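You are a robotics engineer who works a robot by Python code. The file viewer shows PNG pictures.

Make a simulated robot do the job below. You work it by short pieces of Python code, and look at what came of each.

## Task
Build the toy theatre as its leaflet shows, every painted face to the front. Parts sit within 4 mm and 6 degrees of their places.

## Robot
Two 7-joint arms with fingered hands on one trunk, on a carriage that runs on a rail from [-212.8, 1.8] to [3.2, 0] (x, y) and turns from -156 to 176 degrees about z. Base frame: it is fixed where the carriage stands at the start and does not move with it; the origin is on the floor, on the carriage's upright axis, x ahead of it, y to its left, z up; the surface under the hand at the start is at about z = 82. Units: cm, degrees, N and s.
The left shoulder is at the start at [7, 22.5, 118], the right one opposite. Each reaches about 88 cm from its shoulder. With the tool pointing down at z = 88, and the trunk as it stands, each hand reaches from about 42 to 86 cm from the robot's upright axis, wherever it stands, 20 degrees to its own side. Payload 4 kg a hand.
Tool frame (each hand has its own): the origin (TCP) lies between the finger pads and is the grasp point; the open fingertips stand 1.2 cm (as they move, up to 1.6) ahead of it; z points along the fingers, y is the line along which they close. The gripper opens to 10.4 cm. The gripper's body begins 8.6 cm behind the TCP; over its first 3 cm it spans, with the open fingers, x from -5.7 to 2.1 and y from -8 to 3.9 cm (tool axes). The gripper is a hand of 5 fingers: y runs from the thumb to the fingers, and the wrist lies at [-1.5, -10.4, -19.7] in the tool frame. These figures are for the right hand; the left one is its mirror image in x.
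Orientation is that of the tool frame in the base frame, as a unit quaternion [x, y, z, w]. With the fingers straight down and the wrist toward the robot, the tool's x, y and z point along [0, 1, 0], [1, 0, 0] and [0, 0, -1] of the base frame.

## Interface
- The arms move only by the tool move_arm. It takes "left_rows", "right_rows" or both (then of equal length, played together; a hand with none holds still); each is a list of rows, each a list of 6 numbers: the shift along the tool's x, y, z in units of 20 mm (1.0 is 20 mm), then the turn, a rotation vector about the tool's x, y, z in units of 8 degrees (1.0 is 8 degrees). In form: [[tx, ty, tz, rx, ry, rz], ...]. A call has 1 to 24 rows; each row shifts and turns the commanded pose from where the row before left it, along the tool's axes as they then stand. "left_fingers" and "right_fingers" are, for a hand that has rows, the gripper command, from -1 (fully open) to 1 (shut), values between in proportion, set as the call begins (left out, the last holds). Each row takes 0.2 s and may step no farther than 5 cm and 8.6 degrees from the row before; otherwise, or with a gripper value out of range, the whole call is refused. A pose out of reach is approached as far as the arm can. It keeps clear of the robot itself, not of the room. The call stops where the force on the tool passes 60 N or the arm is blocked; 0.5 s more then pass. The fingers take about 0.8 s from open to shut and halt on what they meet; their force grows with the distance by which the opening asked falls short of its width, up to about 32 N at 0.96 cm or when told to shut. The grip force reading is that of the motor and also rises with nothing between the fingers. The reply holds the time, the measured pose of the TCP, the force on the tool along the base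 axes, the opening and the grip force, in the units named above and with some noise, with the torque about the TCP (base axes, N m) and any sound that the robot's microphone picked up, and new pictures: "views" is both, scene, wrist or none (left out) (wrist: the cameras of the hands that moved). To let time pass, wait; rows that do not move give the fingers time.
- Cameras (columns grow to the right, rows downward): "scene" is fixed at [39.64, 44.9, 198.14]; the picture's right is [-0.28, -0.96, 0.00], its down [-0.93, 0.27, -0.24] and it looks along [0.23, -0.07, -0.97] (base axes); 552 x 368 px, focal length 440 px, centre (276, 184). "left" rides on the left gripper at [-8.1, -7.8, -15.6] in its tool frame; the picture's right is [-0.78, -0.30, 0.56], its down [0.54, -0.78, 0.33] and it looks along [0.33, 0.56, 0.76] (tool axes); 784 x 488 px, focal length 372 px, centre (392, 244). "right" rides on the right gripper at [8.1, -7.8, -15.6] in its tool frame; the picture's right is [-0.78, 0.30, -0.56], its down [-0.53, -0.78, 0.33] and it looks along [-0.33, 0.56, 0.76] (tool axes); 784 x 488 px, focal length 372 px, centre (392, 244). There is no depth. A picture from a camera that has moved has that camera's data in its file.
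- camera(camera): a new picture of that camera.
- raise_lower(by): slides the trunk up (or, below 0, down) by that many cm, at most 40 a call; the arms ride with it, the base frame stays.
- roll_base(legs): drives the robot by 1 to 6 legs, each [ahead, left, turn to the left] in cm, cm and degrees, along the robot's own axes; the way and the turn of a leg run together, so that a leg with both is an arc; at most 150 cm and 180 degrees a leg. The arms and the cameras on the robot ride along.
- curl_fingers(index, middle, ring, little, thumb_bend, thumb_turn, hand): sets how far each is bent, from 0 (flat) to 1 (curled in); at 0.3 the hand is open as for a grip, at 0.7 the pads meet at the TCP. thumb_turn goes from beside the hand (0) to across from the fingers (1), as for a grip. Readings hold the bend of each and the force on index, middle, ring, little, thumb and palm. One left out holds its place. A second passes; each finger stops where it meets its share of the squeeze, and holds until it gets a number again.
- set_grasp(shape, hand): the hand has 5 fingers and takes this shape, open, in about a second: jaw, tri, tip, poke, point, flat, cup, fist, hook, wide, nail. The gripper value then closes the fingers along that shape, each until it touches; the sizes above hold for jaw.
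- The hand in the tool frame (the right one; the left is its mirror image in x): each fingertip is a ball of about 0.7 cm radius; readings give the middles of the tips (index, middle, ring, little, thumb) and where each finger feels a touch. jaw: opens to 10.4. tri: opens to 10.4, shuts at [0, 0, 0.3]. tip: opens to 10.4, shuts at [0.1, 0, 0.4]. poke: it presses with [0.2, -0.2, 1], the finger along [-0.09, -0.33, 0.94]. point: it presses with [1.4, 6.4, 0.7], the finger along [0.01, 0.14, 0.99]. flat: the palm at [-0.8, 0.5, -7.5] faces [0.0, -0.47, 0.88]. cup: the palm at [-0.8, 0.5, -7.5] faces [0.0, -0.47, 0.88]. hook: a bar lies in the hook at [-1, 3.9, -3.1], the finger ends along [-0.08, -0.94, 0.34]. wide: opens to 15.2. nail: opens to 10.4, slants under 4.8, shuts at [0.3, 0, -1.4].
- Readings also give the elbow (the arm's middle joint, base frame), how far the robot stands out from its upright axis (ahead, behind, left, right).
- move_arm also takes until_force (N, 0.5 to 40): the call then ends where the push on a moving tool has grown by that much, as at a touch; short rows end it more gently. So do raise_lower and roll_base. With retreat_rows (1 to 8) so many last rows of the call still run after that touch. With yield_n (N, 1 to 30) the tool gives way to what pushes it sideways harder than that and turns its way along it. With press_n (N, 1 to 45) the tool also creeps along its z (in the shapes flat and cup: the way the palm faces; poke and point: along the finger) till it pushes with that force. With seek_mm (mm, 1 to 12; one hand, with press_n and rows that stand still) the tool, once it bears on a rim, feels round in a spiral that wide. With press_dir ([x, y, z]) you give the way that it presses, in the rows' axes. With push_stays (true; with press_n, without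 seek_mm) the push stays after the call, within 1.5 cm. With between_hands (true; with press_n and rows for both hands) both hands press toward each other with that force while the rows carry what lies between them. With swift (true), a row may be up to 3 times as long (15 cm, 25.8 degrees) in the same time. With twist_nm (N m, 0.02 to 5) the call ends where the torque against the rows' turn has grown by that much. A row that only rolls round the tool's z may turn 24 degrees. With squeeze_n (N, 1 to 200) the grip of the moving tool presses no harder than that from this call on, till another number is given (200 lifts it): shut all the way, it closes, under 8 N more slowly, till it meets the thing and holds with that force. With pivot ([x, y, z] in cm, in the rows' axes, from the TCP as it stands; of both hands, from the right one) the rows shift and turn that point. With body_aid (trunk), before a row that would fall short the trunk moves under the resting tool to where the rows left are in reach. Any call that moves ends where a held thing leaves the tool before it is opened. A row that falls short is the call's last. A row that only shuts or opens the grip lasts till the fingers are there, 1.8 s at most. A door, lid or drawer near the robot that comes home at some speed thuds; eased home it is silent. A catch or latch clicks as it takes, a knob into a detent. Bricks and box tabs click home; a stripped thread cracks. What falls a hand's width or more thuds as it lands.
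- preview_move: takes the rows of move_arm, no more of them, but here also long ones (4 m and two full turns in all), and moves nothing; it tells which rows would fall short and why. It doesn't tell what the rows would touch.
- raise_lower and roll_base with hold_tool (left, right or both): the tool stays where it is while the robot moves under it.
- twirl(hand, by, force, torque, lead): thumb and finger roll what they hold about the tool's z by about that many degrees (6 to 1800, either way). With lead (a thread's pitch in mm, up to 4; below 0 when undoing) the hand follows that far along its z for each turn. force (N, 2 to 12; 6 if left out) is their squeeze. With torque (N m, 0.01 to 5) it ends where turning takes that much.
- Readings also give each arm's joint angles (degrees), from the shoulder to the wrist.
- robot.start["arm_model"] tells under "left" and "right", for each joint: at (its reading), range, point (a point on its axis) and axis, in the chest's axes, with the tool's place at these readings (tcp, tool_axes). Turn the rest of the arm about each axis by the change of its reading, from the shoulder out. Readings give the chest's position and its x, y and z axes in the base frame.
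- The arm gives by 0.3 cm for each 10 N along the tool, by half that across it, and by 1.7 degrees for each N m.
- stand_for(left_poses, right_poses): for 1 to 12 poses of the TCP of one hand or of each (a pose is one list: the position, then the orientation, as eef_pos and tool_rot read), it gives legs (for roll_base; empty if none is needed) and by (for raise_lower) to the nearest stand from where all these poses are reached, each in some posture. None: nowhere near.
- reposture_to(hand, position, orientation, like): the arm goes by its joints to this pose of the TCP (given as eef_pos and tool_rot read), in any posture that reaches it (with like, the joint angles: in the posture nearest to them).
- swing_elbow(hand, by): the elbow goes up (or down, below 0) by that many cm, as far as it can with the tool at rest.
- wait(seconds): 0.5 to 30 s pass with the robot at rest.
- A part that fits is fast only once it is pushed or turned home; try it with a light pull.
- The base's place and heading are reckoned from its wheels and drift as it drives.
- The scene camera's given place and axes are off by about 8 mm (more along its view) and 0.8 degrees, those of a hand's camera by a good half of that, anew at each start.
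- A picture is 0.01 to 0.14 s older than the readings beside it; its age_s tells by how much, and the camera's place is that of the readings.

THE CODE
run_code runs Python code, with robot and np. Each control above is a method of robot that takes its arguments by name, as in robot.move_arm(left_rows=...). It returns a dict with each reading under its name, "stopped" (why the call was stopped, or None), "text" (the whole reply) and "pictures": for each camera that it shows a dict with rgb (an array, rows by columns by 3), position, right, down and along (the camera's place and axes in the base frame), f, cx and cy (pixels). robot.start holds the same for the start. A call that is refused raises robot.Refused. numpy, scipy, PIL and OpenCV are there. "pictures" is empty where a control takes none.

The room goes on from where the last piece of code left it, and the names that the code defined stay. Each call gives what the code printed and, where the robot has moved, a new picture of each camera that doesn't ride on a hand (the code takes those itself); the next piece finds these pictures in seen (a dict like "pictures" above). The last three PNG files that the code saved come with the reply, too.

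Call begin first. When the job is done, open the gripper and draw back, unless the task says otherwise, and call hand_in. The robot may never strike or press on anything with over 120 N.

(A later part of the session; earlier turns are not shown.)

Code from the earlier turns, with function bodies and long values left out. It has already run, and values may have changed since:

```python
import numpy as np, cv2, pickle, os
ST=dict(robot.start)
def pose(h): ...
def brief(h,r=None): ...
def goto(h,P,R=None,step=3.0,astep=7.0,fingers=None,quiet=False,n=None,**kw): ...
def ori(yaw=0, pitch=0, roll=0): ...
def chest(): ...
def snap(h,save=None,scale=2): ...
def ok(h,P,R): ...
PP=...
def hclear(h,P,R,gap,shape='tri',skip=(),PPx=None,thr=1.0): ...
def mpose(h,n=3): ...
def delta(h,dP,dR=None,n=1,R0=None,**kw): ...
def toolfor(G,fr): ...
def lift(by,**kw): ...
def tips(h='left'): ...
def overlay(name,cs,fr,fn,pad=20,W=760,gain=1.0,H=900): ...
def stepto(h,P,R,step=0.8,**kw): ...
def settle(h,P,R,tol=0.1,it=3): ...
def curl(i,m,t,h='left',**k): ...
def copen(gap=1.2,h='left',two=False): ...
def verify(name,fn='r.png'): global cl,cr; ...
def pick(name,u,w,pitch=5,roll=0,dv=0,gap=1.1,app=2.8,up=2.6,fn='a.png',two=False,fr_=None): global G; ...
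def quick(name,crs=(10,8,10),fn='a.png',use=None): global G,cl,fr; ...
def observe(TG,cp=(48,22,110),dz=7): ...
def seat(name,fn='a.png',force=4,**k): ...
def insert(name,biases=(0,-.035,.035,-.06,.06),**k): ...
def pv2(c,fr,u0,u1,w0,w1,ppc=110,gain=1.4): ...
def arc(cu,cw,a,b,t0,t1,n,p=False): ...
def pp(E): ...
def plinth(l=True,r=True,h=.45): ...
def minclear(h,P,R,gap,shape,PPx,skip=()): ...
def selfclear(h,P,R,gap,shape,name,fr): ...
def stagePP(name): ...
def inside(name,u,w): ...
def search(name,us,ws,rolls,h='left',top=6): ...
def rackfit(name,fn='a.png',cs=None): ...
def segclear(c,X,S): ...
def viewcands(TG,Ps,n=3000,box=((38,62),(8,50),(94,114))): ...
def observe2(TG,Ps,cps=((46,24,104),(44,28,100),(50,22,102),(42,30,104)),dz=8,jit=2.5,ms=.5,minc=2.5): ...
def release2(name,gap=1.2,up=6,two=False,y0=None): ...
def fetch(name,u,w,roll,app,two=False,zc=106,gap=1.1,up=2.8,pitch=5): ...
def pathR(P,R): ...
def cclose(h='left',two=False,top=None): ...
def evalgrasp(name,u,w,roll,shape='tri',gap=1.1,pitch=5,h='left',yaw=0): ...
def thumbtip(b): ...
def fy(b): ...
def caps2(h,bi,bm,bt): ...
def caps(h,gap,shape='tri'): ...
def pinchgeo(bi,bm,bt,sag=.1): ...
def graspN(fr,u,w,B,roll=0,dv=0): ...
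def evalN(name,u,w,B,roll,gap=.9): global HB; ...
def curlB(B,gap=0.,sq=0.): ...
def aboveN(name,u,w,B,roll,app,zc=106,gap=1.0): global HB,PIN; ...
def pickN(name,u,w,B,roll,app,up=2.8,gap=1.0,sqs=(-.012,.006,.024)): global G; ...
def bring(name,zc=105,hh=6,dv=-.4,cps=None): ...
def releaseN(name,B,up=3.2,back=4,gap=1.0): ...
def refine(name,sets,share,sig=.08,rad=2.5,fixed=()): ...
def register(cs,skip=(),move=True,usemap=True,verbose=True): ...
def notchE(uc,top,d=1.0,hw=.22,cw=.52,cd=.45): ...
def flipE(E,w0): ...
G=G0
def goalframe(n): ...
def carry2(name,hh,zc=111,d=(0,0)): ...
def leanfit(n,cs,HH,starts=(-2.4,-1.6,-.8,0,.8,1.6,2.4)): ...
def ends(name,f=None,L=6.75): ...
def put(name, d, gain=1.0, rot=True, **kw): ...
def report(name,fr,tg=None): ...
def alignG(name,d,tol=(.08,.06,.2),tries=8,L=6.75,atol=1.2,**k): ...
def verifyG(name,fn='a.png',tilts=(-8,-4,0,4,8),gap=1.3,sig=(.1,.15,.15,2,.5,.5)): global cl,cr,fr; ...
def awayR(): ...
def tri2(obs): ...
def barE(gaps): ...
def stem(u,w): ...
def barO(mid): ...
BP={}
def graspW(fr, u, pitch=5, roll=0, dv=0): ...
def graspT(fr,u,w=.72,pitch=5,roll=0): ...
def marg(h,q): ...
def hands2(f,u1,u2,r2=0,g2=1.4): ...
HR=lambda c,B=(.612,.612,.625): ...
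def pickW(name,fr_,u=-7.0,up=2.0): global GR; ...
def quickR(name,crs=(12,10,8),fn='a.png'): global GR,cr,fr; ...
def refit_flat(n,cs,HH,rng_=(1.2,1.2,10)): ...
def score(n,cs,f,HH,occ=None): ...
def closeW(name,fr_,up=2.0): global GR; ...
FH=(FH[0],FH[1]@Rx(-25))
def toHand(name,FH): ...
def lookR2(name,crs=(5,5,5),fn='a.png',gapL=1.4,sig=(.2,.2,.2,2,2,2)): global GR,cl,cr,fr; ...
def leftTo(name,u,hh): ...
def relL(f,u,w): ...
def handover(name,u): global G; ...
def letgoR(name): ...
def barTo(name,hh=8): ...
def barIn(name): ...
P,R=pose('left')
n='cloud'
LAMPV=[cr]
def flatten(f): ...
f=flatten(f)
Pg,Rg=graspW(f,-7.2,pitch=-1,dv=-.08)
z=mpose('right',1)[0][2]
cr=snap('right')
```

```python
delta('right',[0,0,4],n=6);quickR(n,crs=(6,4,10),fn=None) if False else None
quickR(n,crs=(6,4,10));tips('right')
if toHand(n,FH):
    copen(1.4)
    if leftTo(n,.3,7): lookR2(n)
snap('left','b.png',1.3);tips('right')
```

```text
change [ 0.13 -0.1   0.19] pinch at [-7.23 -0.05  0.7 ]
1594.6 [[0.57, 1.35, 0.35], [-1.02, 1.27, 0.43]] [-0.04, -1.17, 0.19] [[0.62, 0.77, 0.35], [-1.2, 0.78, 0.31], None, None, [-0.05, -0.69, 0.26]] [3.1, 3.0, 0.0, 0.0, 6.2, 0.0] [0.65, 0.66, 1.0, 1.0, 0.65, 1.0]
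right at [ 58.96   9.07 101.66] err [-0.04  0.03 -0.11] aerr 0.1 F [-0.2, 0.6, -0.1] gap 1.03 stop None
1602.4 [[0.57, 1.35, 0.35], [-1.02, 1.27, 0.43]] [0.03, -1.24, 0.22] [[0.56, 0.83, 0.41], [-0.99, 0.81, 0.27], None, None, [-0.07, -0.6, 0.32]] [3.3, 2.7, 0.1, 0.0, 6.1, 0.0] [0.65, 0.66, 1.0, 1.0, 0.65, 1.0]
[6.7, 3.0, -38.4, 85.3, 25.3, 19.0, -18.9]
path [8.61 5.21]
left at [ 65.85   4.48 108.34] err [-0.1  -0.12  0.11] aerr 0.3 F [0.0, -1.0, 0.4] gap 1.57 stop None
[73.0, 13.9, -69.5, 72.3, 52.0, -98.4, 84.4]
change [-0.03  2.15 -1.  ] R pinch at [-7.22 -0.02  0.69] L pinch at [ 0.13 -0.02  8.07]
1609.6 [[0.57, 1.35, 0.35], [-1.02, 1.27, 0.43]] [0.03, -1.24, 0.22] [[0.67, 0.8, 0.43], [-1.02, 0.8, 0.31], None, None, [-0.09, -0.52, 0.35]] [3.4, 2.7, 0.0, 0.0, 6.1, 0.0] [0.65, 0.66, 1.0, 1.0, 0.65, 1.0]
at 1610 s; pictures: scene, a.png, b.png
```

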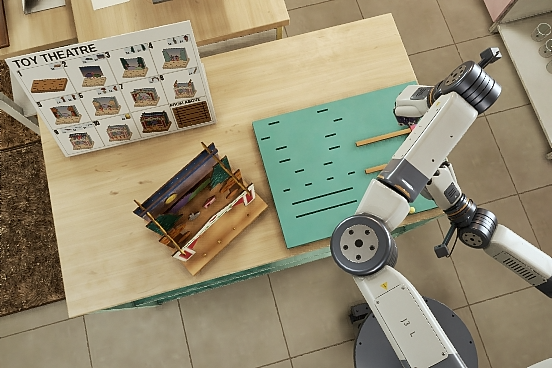

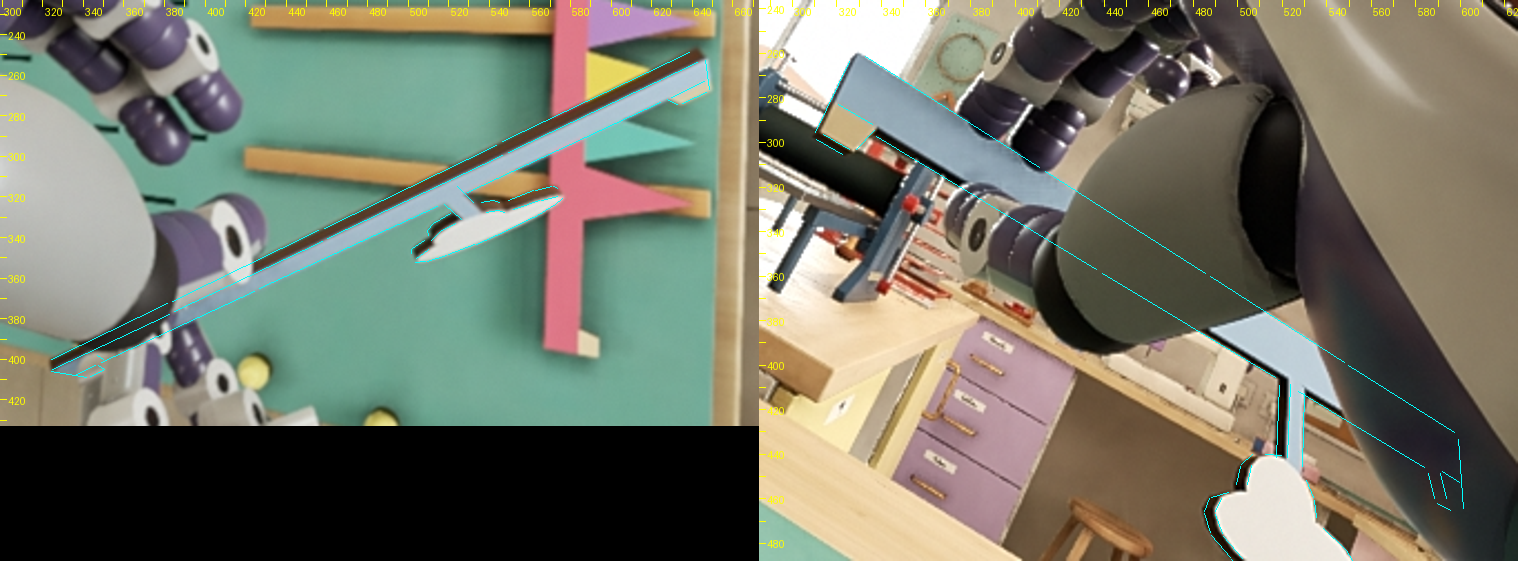

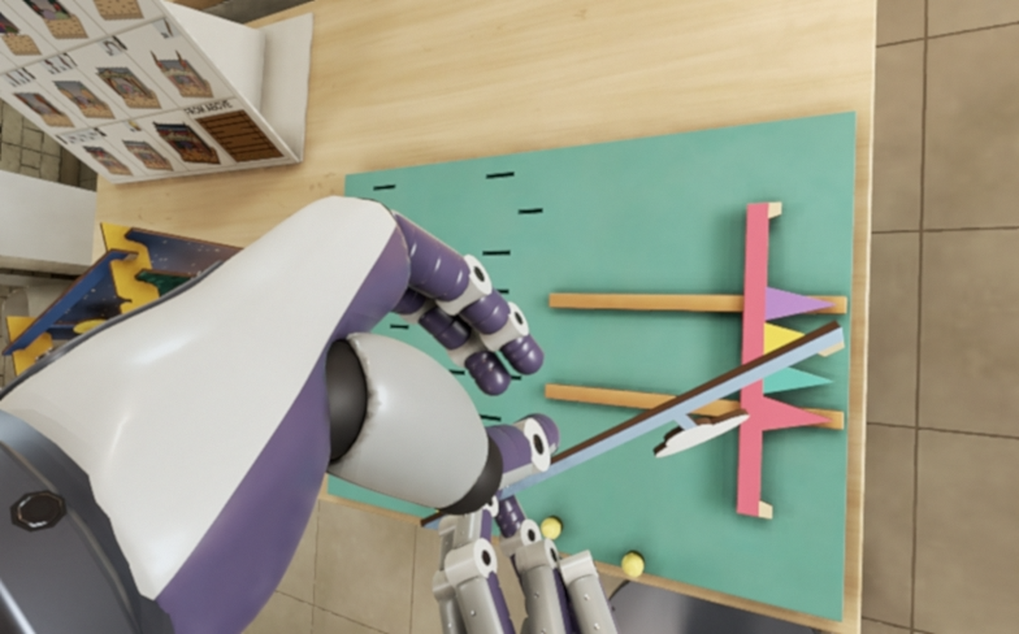

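```python
okh=handover(n,.3);print(okh)
if okh: letgoR(n)
tips()
```

```text
change [-0.    0.11 -0.13] R pinch at [-7.25 -0.05  0.68] L pinch at [ 0.27 -0.1   3.1 ]
change [-0.16 -0.08  0.08] R pinch at [-7.25 -0.09  0.65] L pinch at [ 0.2  -0.02  2.32]
change [ 0.12  0.04 -0.01] R pinch at [-7.28 -0.11  0.64] L pinch at [0.35 0.07 0.6 ]
left pos [ 63.44   2.79 101.61] F [0.5, 0.3, 0.2] M [-0.02, -0.02, 0.04] gap 1.57 ff [0.0, 0.1, 0.0, 0.0, 0.0, 0.0] stop None
right pos [ 58.97   9.06 101.67] F [-0.6, 0.2, -0.4] M [0.04, -0.02, 0.02] gap 1.03 ff [3.4, 2.7, 0.0, 0.1, 6.0, 0.0] stop None
1618.2 [[-0.54, 0.56, 0.24], [1.1, 0.73, 0.33]] [-0.05, -0.8, 0.27] [[-0.51, 0.1, 0.28], [1.07, 0.07, 0.27], None, None, [0.0, -0.27, 0.23]] [9.0, 1.5, 0.1, 0.0, 10.8, 0.0] [0.71, 0.7, 1.0, 1.0, 0.69, 1.0]
1618.2 [[0.57, 1.35, 0.35], [-1.02, 1.27, 0.43]] [0.03, -1.24, 0.22] [[0.54, 0.78, 0.43], [-0.95, 0.79, 0.3], None, None, [0.0, -0.62, 0.26]] [3.3, 2.8, 0.0, 0.0, 6.0, 0.0] [0.65, 0.66, 1.0, 1.0, 0.65, 1.0]
True
1619.3 [[0.61, 2.03, 0.42], [-1.11, 1.97, 0.38]] [-0.06, -2.01, 0.27] [[0.54, 0.78, 0.43], [-0.95, 0.79, 0.3], None, None, [0.0, -0.62, 0.26]] [0.1, 0.0, 0.0, 0.0, 0.0, 0.0] [0.6, 0.6, 1.0, 1.0, 0.61, 1.0]
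1621.7 [[-0.54, 0.56, 0.24], [1.14, 0.8, 0.42]] [0.17, -0.84, 0.23] [[-0.42, 0.09, 0.34], [1.06, 0.24, 0.22], None, None, [0.1, -0.33, 0.25]] [8.3, 2.5, 0.0, 0.0, 10.5, 0.0] [0.71, 0.7, 1.0, 1.0, 0.69, 1.0]
  ends [[36.2, -26.58, 16.32], [56.18, -27.42, 16.59]] angles [-23.2  -0.3  -2.5]
pinch [0.44 0.12 0.5 ]
1623.4 [[-0.54, 0.56, 0.24], [1.14, 0.8, 0.42]] [0.17, -0.84, 0.23] [[-0.39, 0.03, 0.29], [1.21, 0.27, 0.24], None, None, [0.17, -0.3, 0.32]] [8.1, 2.6, 0.0, 0.0, 10.6, 0.0] [0.71, 0.7, 1.0, 1.0, 0.69, 1.0]
at 1623 s; pictures: scene, a.png
```

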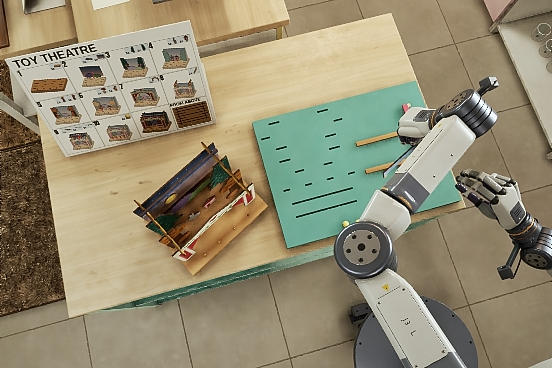

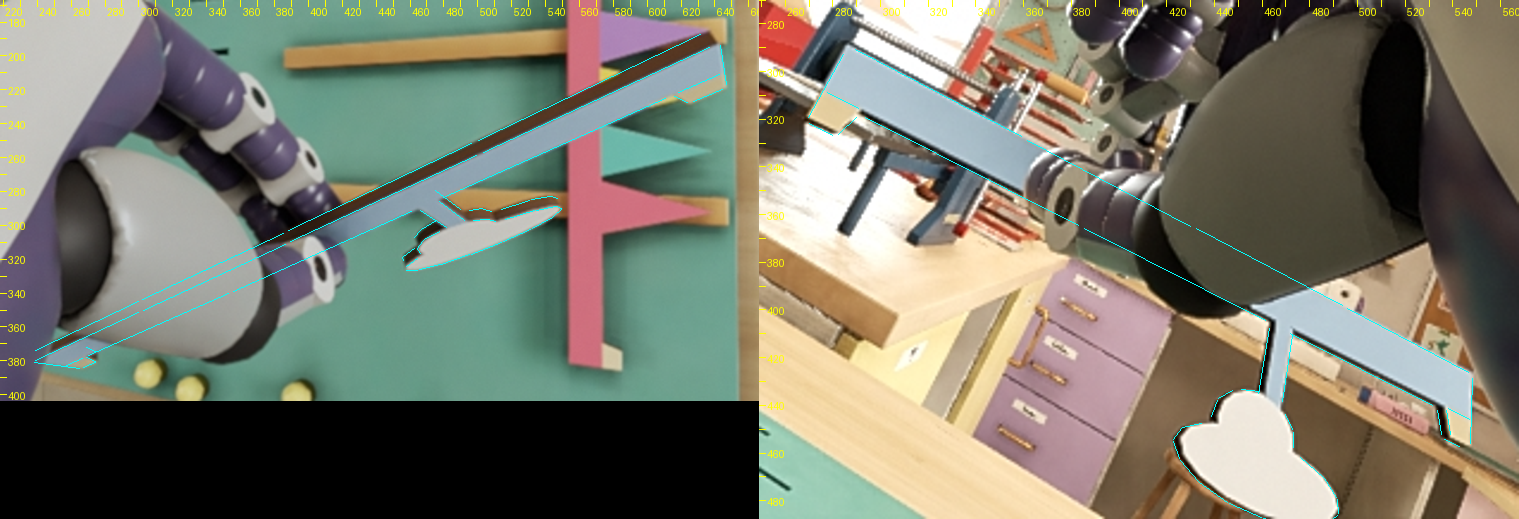

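```python
P,R=toolfor(G,goalframe(n));print(P,hclear('left',P,R,1.2,skip=(n,),thr=2.5))
print(barTo(n))
```

```text
[ 65.43  56.13 100.64] {'moon': (0.97, [1.0, 2.8, -1.0])}
left at [ 65.42  56.1  108.58] err [-0.01 -0.03 -0.06] aerr 0.2 F [0.0, 0.6, 0.4] gap 0.02 stop None
1636.7 [[-0.54, 0.56, 0.24], [1.14, 0.8, 0.42]] [0.17, -0.84, 0.23] [[-0.42, 0.08, 0.38], [1.28, 0.22, 0.32], None, None, [0.13, -0.33, 0.28]] [8.1, 2.5, 0.0, 0.0, 10.5, 0.0] [0.71, 0.7, 1.0, 1.0, 0.69, 1.0]
[62.3, 68.9, -64.5, 78.7, 50.7, -59.2, 51.2]
views 201 59
views 201 60
views 201 59
178
right at [ 68.67  28.14 109.06] err [-0.1  -0.16 -0.2 ] aerr 0.4 F [0.6, 0.7, -0.3] gap 10.16 stop None
observer [ 52.16  18.03 112.48] [ 27.95 -29.41  28.09] 9.00750899312405
  ends [[-9.9, 0.11, 23.22], [10.09, -0.11, 23.24]] angles [-0.1 -0.1 -0.6]
True
at 1643 s; pictures: scene, a.png, b.png, c.png
```

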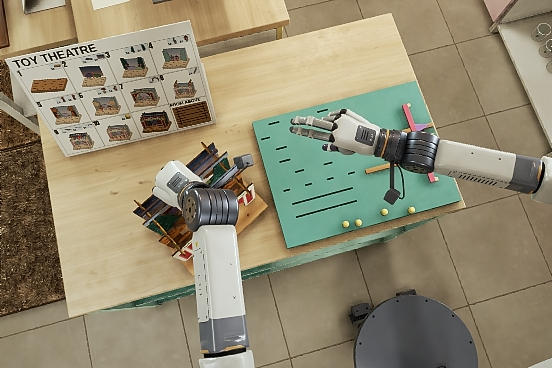

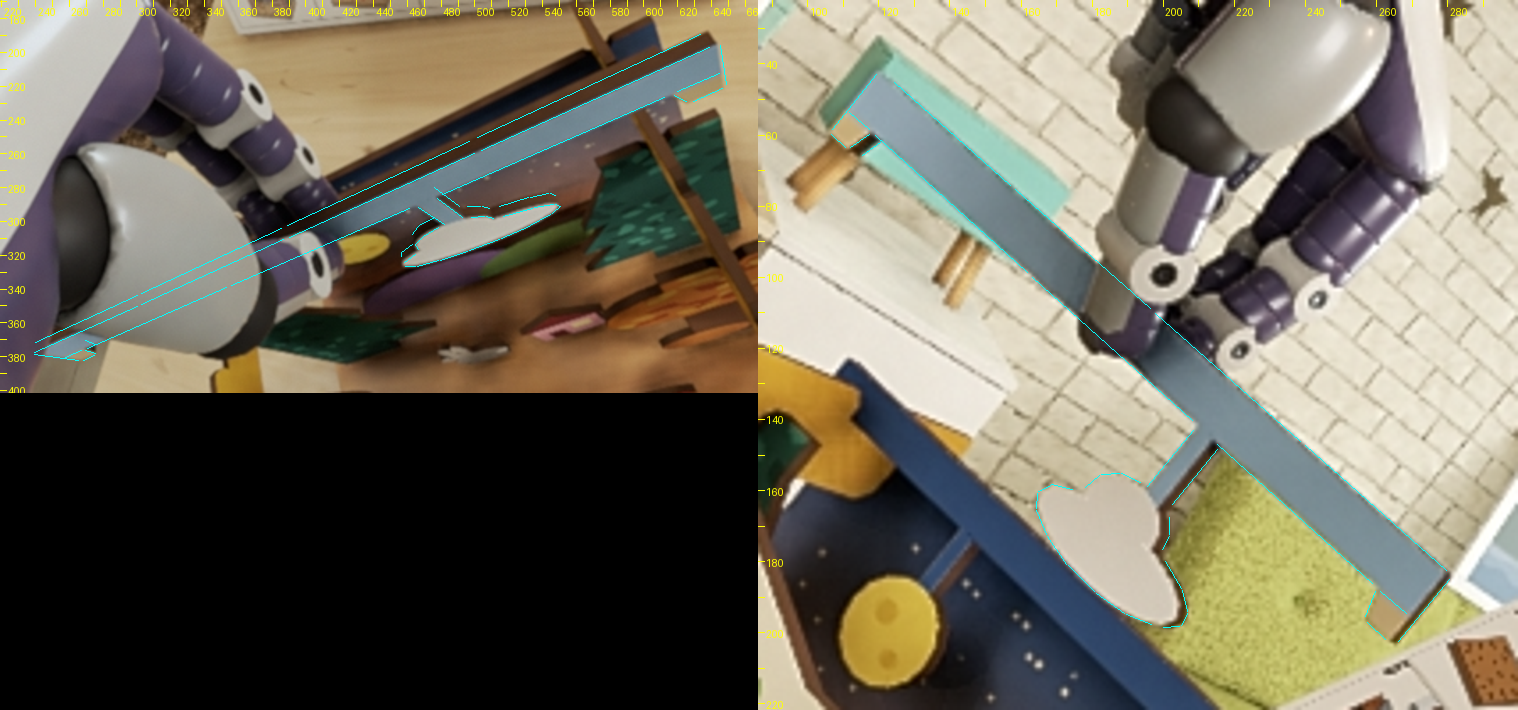

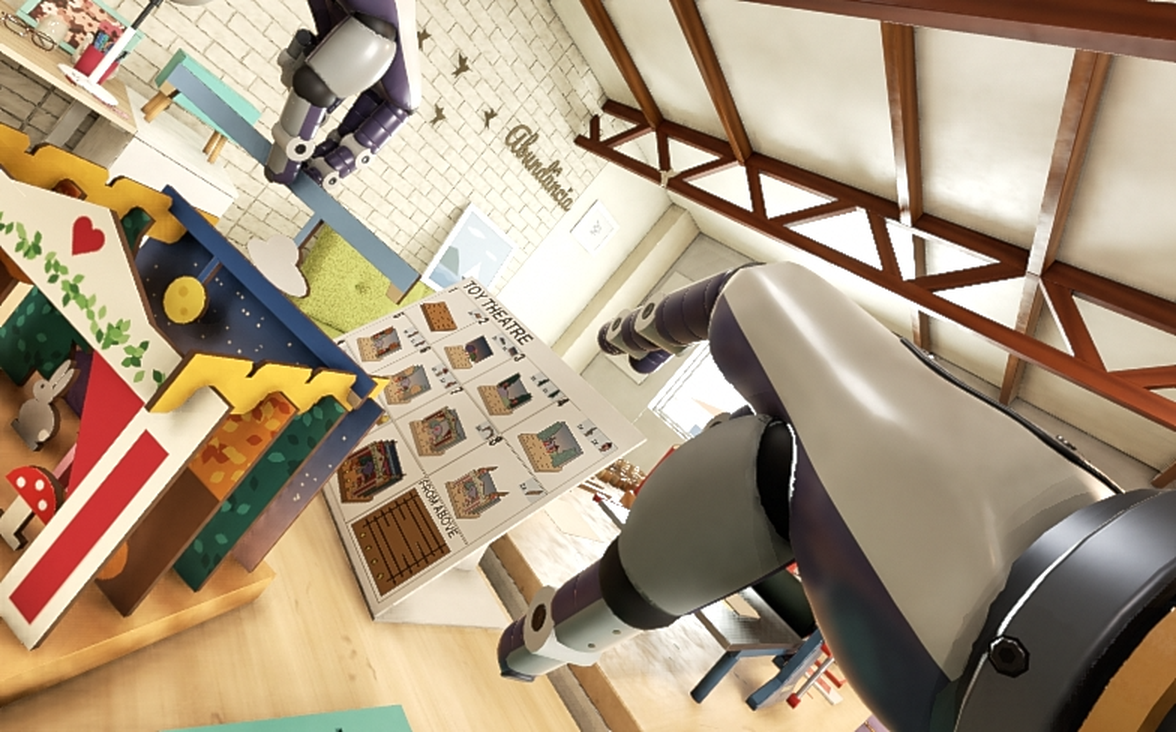

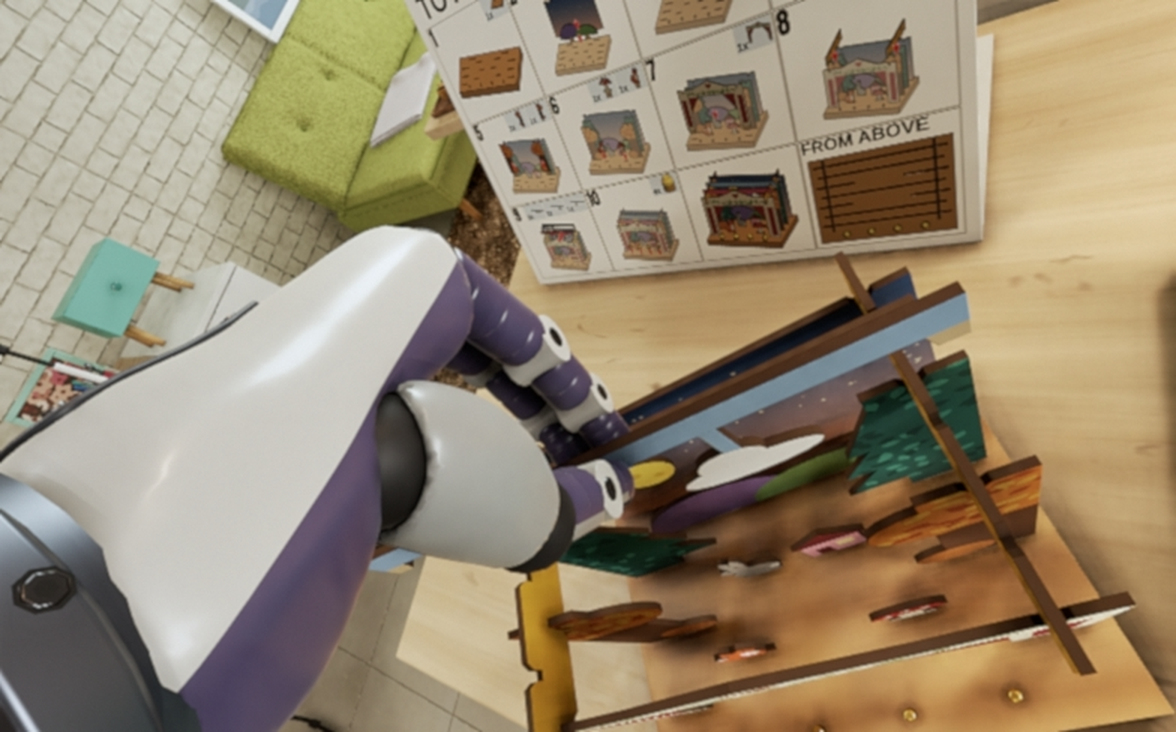

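```python
print(barIn(n));snap('right','c.png',1.5)
```

```text
ends [[-10.01, -0.02, 19.99], [9.99, -0.09, 20.01]] angles [-0.1 -0.  -0.2]
  ends [[-10.02, -0.02, 17.46], [9.98, -0.12, 17.51]] angles [-0.1 -0.1 -0.3]
  ends [[-9.94, 0.06, 17.48], [10.06, -0.03, 17.51]] angles [-0.1 -0.1 -0.2]
left pos [ 65.49  56.04 101.81] F [0.3, -0.1, 0.5] M [0.0, 0.01, 0.01] gap 0.02 ff [8.1, 2.5, 0.0, 0.0, 10.6, 0.0] stop None
  ends [[-9.92, 0.13, 16.53], [10.08, 0.09, 16.48]] angles [-0.2  0.1 -0.1]
left pos [ 65.46  56.06 101.04] F [-0.1, -0.1, -0.2] M [-0.02, -0.01, 0.0] gap 0.02 ff [8.1, 2.5, 0.0, 0.0, 10.6, 0.1] stop None
  ends [[-9.92, 0.07, 15.88], [10.08, 0.06, 15.82]] angles [-0.2  0.1 -0. ]
left pos [ 65.59  56.06 100.88] F [0.0, 1.0, -0.3] M [0.0, 0.01, 0.01] gap 0.02 ff [8.2, 2.5, 0.1, 0.1, 10.7, 0.0] stop None
  ends [[-9.94, 0.13, 15.51], [10.06, 0.1, 15.48]] angles [-0.2  0.1 -0.1]
True
at 1652 s; pictures: scene, a.png, b.png, c.png
```

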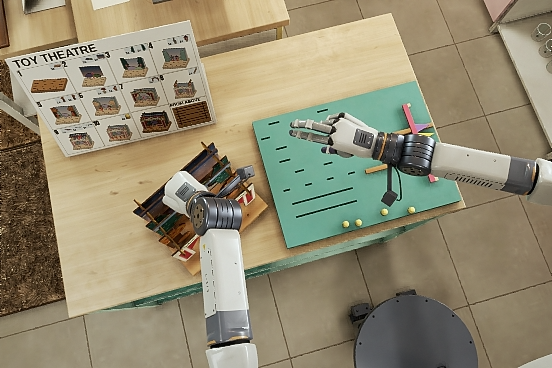

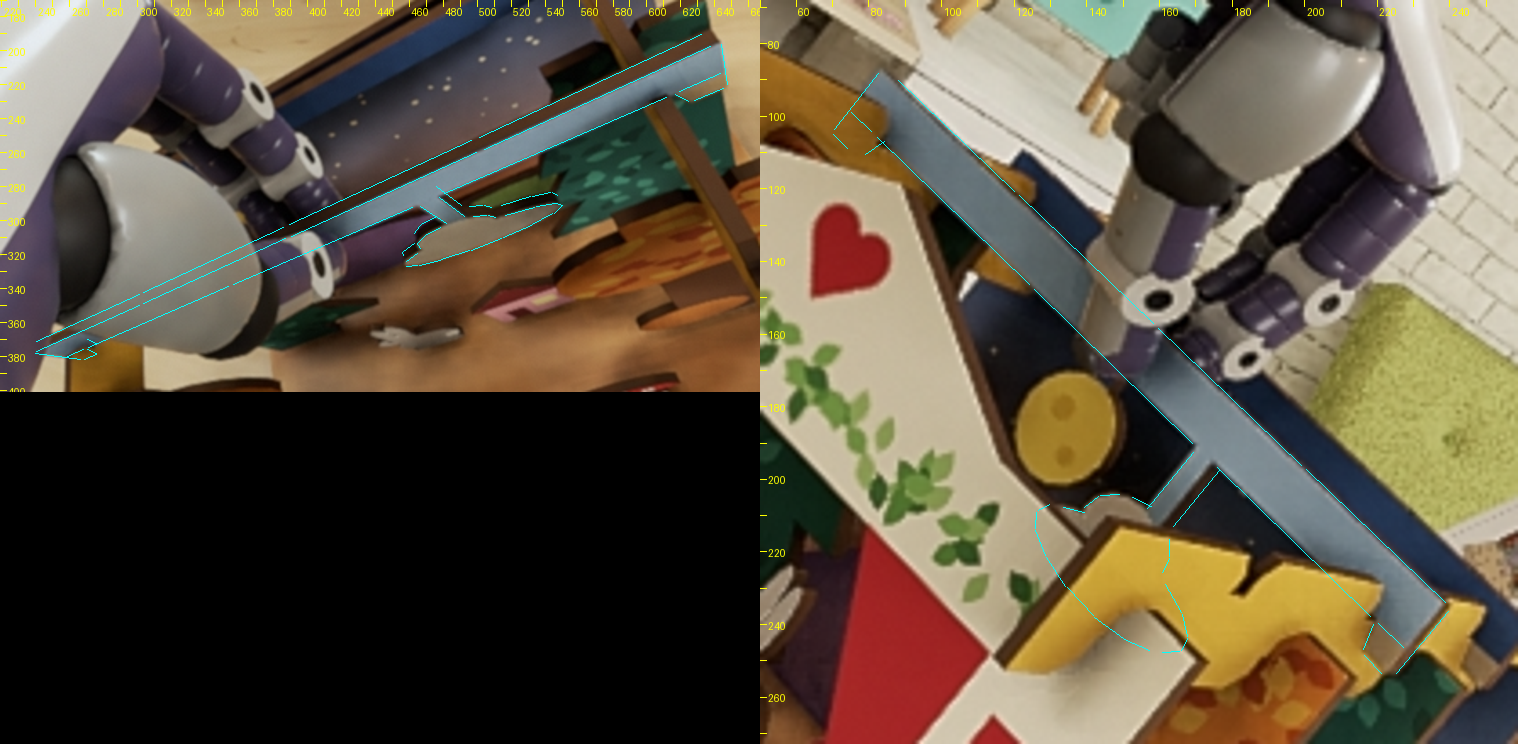

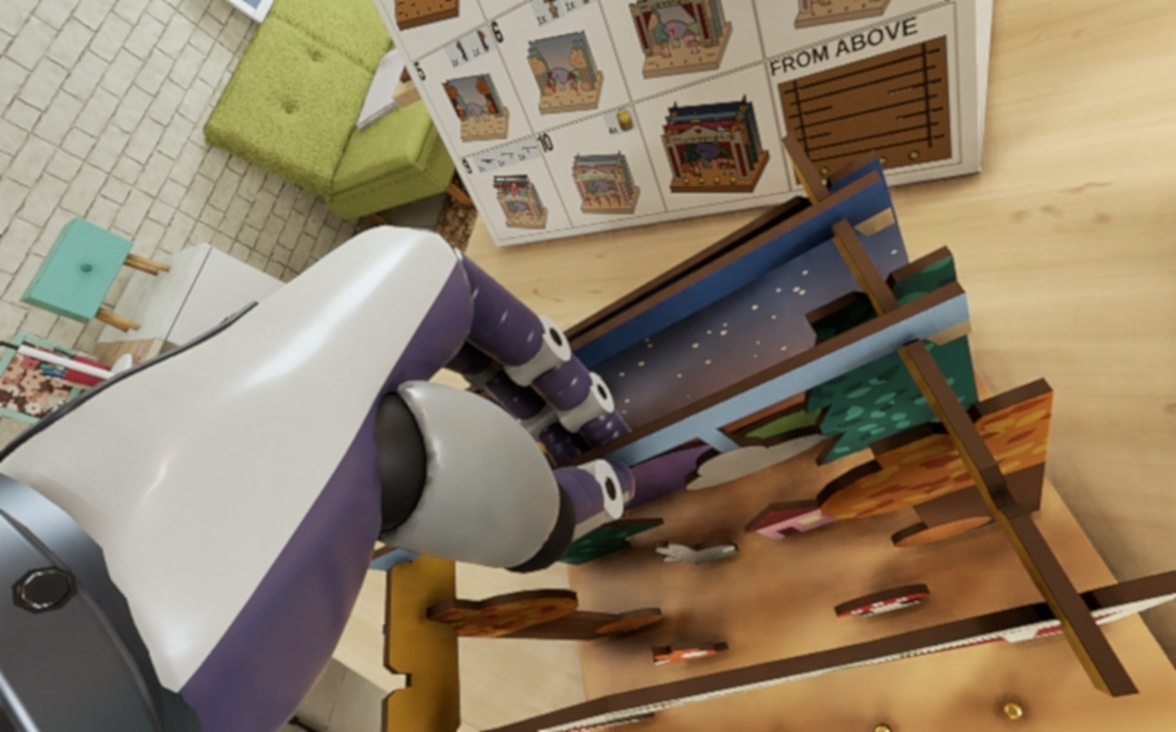

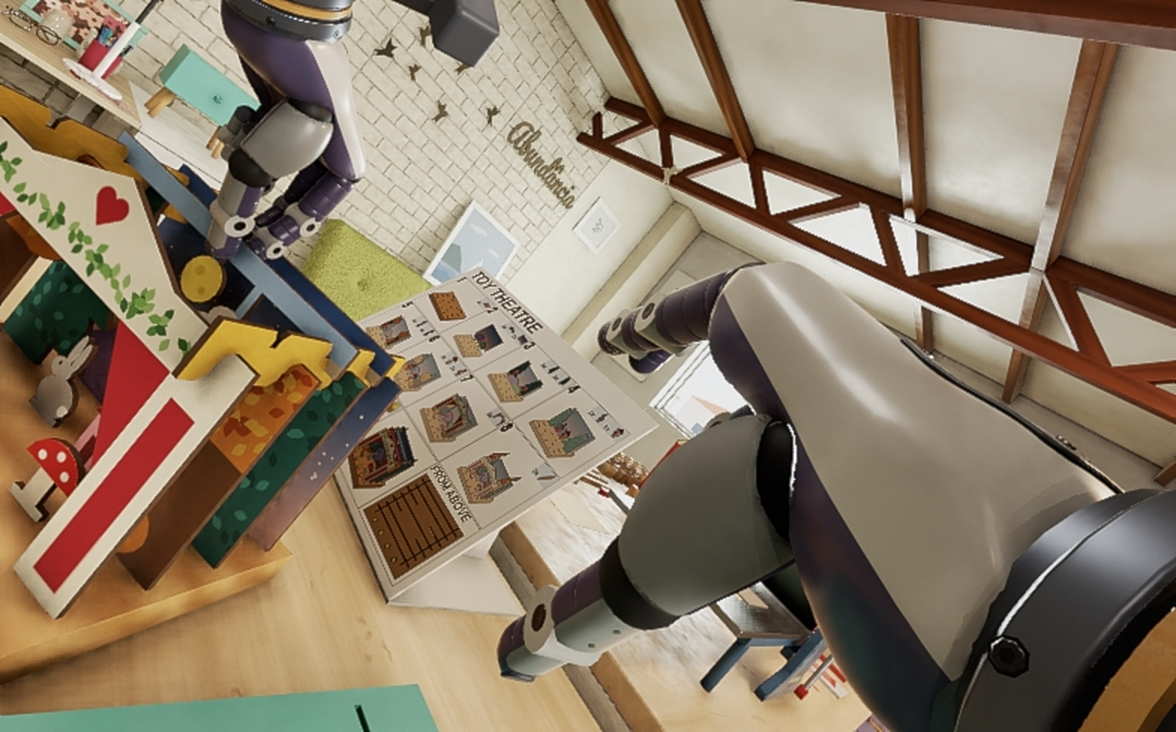

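```python
r=lift(-.15,until_force=2);brief('left')
release2(n,gap=1.2,up=3.5)
verifyG(n)
snap('left','b.png',1.5)
```

```text
left pos [ 65.57  56.09 100.65] F [0.1, -0.2, 0.3] M [-0.03, 0.0, 0.01] gap 0.02 ff [8.3, 2.6, 0.1, 0.0, 10.8, 0.0] stop the force on the tool changed by as much as was asked; the commanded pose is now the measured one
y0 -0.07999999999999996 0.6599999999999999 0.6476923076923077
left pos [ 65.57  56.09 100.64] F [-0.1, 0.3, 0.1] M [0.02, -0.01, 0.01] gap 1.43 ff [0.0, 0.0, 0.0, 0.0, 0.1, 0.1] stop None
1655.0 [[-0.6, 1.32, 0.45], [1.15, 1.18, 0.31]] [-0.02, -1.59, 0.31] [[-0.38, 0.12, 0.26], [1.14, 0.35, 0.32], None, None, [0.08, -0.24, 0.29]] [0.0, 0.0, 0.0, 0.0, 0.1, 0.1] [0.66, 0.66, 1.0, 1.0, 0.64, 1.0]
left pos [ 65.46  56.01 104.11] F [-0.5, 0.3, 0.3] M [-0.04, -0.02, 0.01] gap 1.43 ff [0.0, 0.0, 0.0, 0.0, 0.0, 0.0] stop None
  ends [[-9.96, -0.02, 15.39], [10.04, 0.07, 15.24]] angles [-0.3  0.4  0.2]
at 1658 s; pictures: scene, a.png, b.png
```

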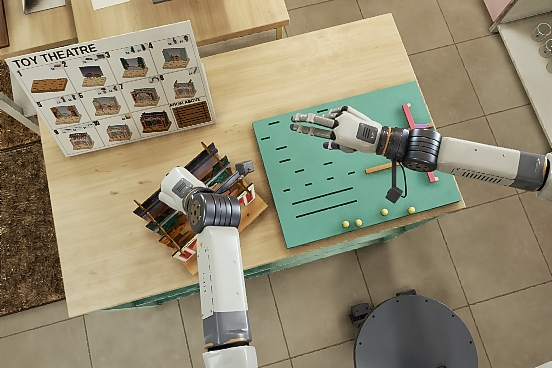

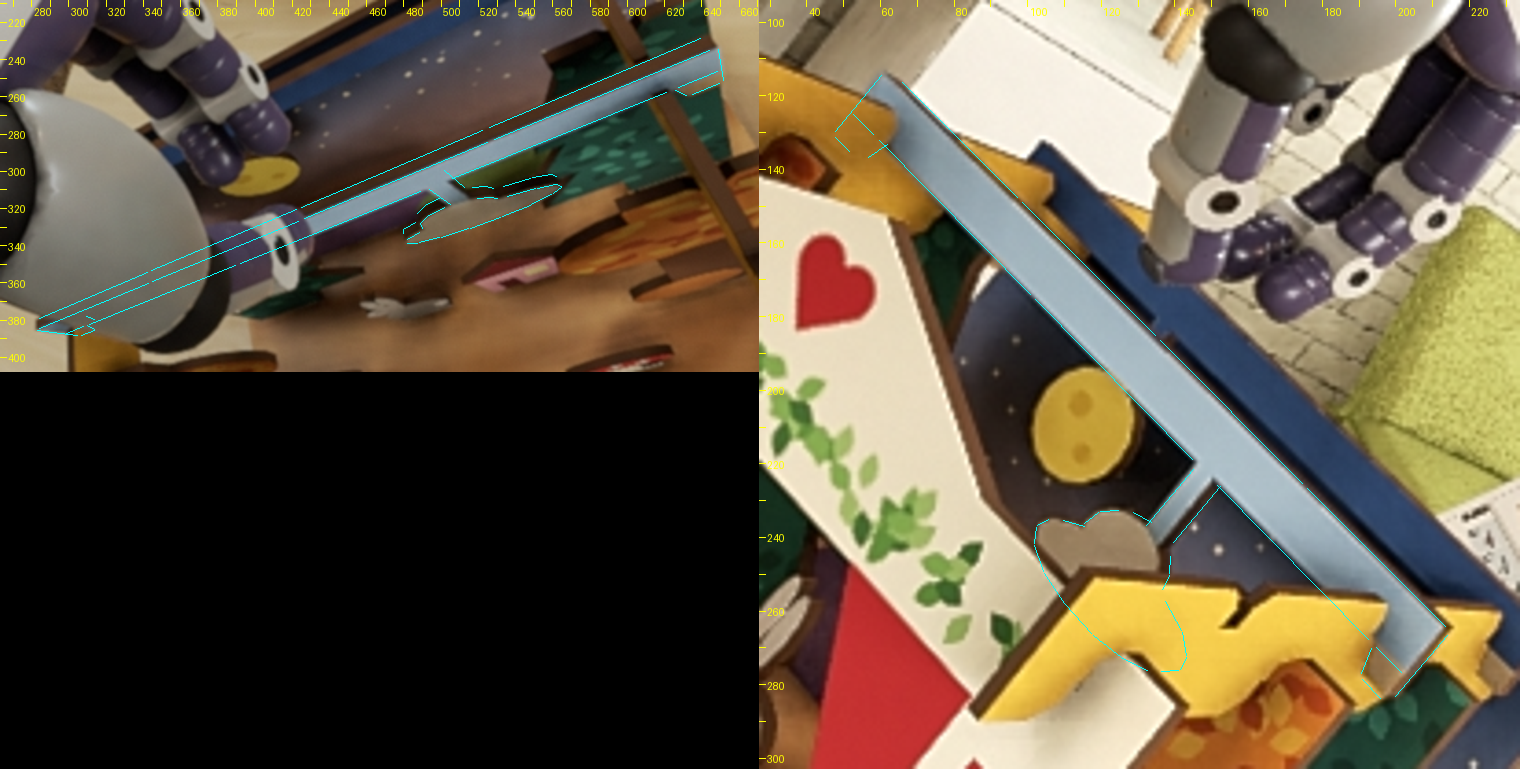

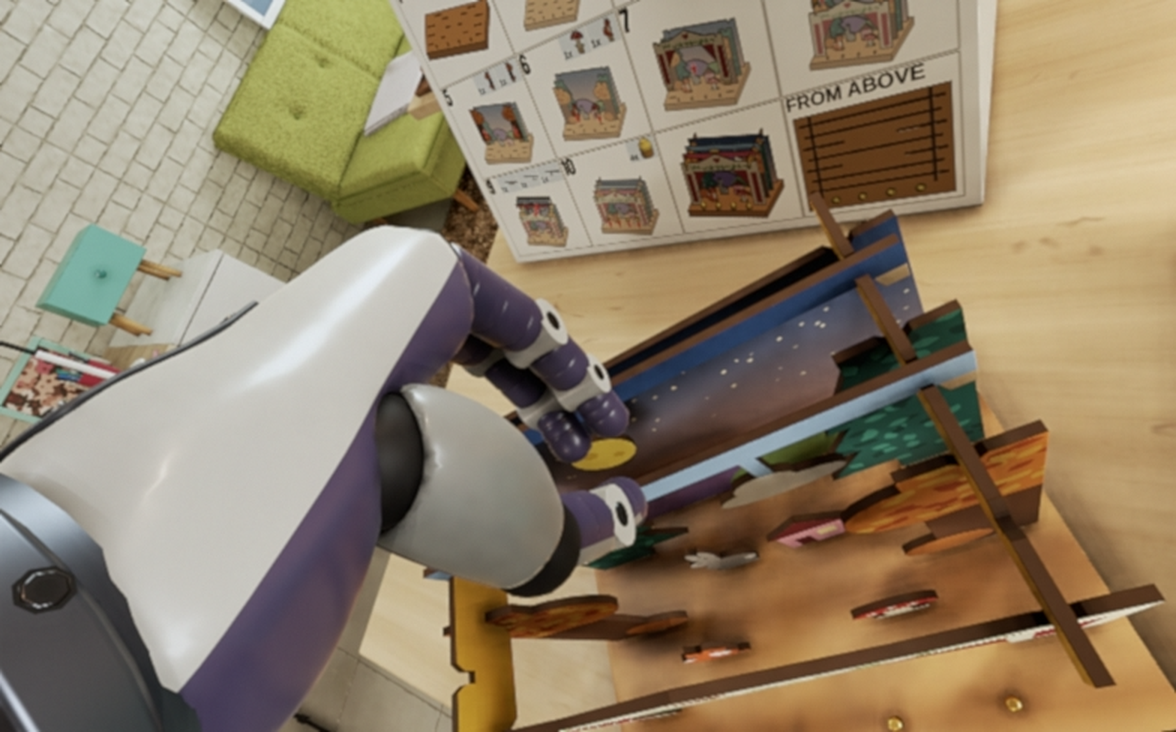

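```python
print(list(PP.keys()))
for u in (0,1.5,2.8,3.5,4.5,5.5,-3,-4):
    for p in (5,0,-5):
        P,R=graspT(goalframe('bunt'),u,.6,pitch=p);print(u,p,hclear('left',P,R,1.2,skip=('bunt',),thr=2.0))
awayR()
P,R=pose('left');goto('left',P+[0,0,9],R,quiet=True)
goto('left',[56,52,116],ori(27,5))
print(chest()[0]);lift(134.7-chest()[0][2]);print(chest()[0])
n='bunt';BP[n][0][2]=85.22
Pg,Rg=graspW(BP[n],-7.2,pitch=-1,dv=-.08);print(Pg)
curl(.612,.612,.622,'right')
if ok('right',Pg+[0,0,12],Rg):
    goto('right',Pg+[0,0,12],Rg)
    if ok('right',Pg+[0,0,3],Rg):
        goto('right',Pg+[0,0,3],Rg,step=1.5)
        cr=snap('right','b.png',1.5);f=refit_flat(n,[cr],[HR(cr)]);overlay(n,[cr],f,'a.png',pad=30,W=1200);LAMPV.append(cr)
print(ST['right_joint angles'])
```

```text
['back', 'firL', 'firR', 'treeL', 'treeR', 'hill', 'rabbit', 'mush', 'house', 'fox', 'arch', 'rail1', 'rail2', 'moon', 'cloud']
0 5 {'arch': (-0.83, [-0.2, -2.1, -1.3]), 'cloud': (1.08, [1.0, 2.8, -1.0])}
0 0 {'arch': (-0.67, [-0.2, -2.1, -1.3]), 'cloud': (0.85, [1.0, 2.9, -1.4])}
0 -5 {'arch': (-0.54, [-0.1, -1.9, -1.0]), 'cloud': (0.61, [1.0, 2.9, -1.4])}
1.5 5 {'arch': (-0.57, [-0.1, -1.8, -0.6]), 'cloud': (1.08, [1.0, 2.8, -1.0])}
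1.5 0 {'arch': (-0.47, [-0.1, -1.8, -0.6]), 'cloud': (0.85, [1.0, 2.9, -1.4])}
1.5 -5 {'arch': (-0.32, [-0.1, -1.8, -0.6]), 'cloud': (0.61, [1.0, 2.9, -1.4])}
2.8 5 {'arch': (-0.34, [-0.1, -1.6, -0.3]), 'cloud': (1.08, [1.0, 2.8, -1.0])}
2.8 0 {'arch': (-0.22, [-0.1, -1.6, -0.3]), 'cloud': (0.85, [1.0, 2.9, -1.4])}
2.8 -5 {'arch': (-0.12, [-0.0, -1.5, 0.0]), 'cloud': (0.61, [1.0, 2.9, -1.4])}
3.5 5 {'arch': (-0.17, [-0.0, -1.5, 0.0]), 'cloud': (1.08, [1.0, 2.8, -1.0])}
3.5 0 {'arch': (-0.1, [-0.0, -1.5, 0.0]), 'cloud': (0.85, [1.0, 2.9, -1.4])}
3.5 -5 {'arch': (-0.01, [-0.0, -1.5, 0.0]), 'cloud': (0.61, [1.0, 2.9, -1.4])}
4.5 5 {'arch': (0.04, [-0.0, -1.5, 0.0]), 'cloud': (1.08, [1.0, 2.8, -1.0])}
4.5 0 {'arch': (0.08, [0.0, -1.4, 0.3]), 'cloud': (0.85, [1.0, 2.9, -1.4])}
4.5 -5 {'arch': (0.14, [0.0, -1.4, 0.3]), 'cloud': (0.61, [1.0, 2.9, -1.4])}
5.5 5 {'treeR': (1.28, [-0.9, 1.4, 0.4]), 'arch': (0.25, [0.0, -1.4, 0.3]), 'cloud': (1.08, [1.0, 2.8, -1.0])}
5.5 0 {'treeR': (1.22, [-0.9, 1.4, 0.4]), 'arch': (0.32, [0.0, -1.4, 0.3]), 'cloud': (0.85, [1.0, 2.9, -1.4])}
5.5 -5 {'treeR': (1.17, [-0.9, 1.4, 0.4]), 'arch': (0.41, [0.0, -1.4, 0.3]), 'cloud': (0.61, [1.0, 2.9, -1.4])}
-3 5 {'arch': (-0.32, [-0.1, -1.6, -0.3]), 'cloud': (1.08, [1.0, 2.8, -1.0])}
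-3 0 {'arch': (-0.21, [-0.1, -1.6, -0.3]), 'cloud': (0.85, [1.0, 2.9, -1.4])}
-3 -5 {'arch': (-0.11, [-0.0, -1.5, 0.0]), 'cloud': (0.61, [1.0, 2.9, -1.4])}
-4 5 {'arch': (-0.1, [-0.0, -1.5, 0.0]), 'cloud': (1.08, [1.0, 2.8, -1.0])}
-4 0 {'arch': (-0.01, [-0.0, -1.5, 0.0]), 'cloud': (0.85, [1.0, 2.9, -1.4])}
-4 -5 {'arch': (0.05, [0.0, -1.4, 0.3]), 'cloud': (0.61, [1.0, 2.9, -1.4])}
left at [ 55.99  52.13 115.87] err [-0.01  0.13 -0.13] aerr 0.4 F [0.9, 0.4, -0.1] gap 1.43 stop None
[  3.18   0.02 136.2 ]
[  2.97   0.03 134.98]
[59.92 -3.9  85.63]
right at [60.13 -3.98 97.65] err [ 0.21 -0.08  0.02] aerr 0.5 F [-0.6, 0.4, 0.5] gap 2.29 stop None
right at [59.77 -4.17 88.67] err [-0.15 -0.27  0.04] aerr 0.3 F [-0.6, 0.1, 0.7] gap 2.29 stop None
bunt [67.25 -4.76 85.24] [ 0.66  0.22 -0.13] 187
[44.5, 16.7, -53.3, 63.4, 76.0, -66.4, -64.3]
at 1671 s; pictures: scene, b.png, a.png
```

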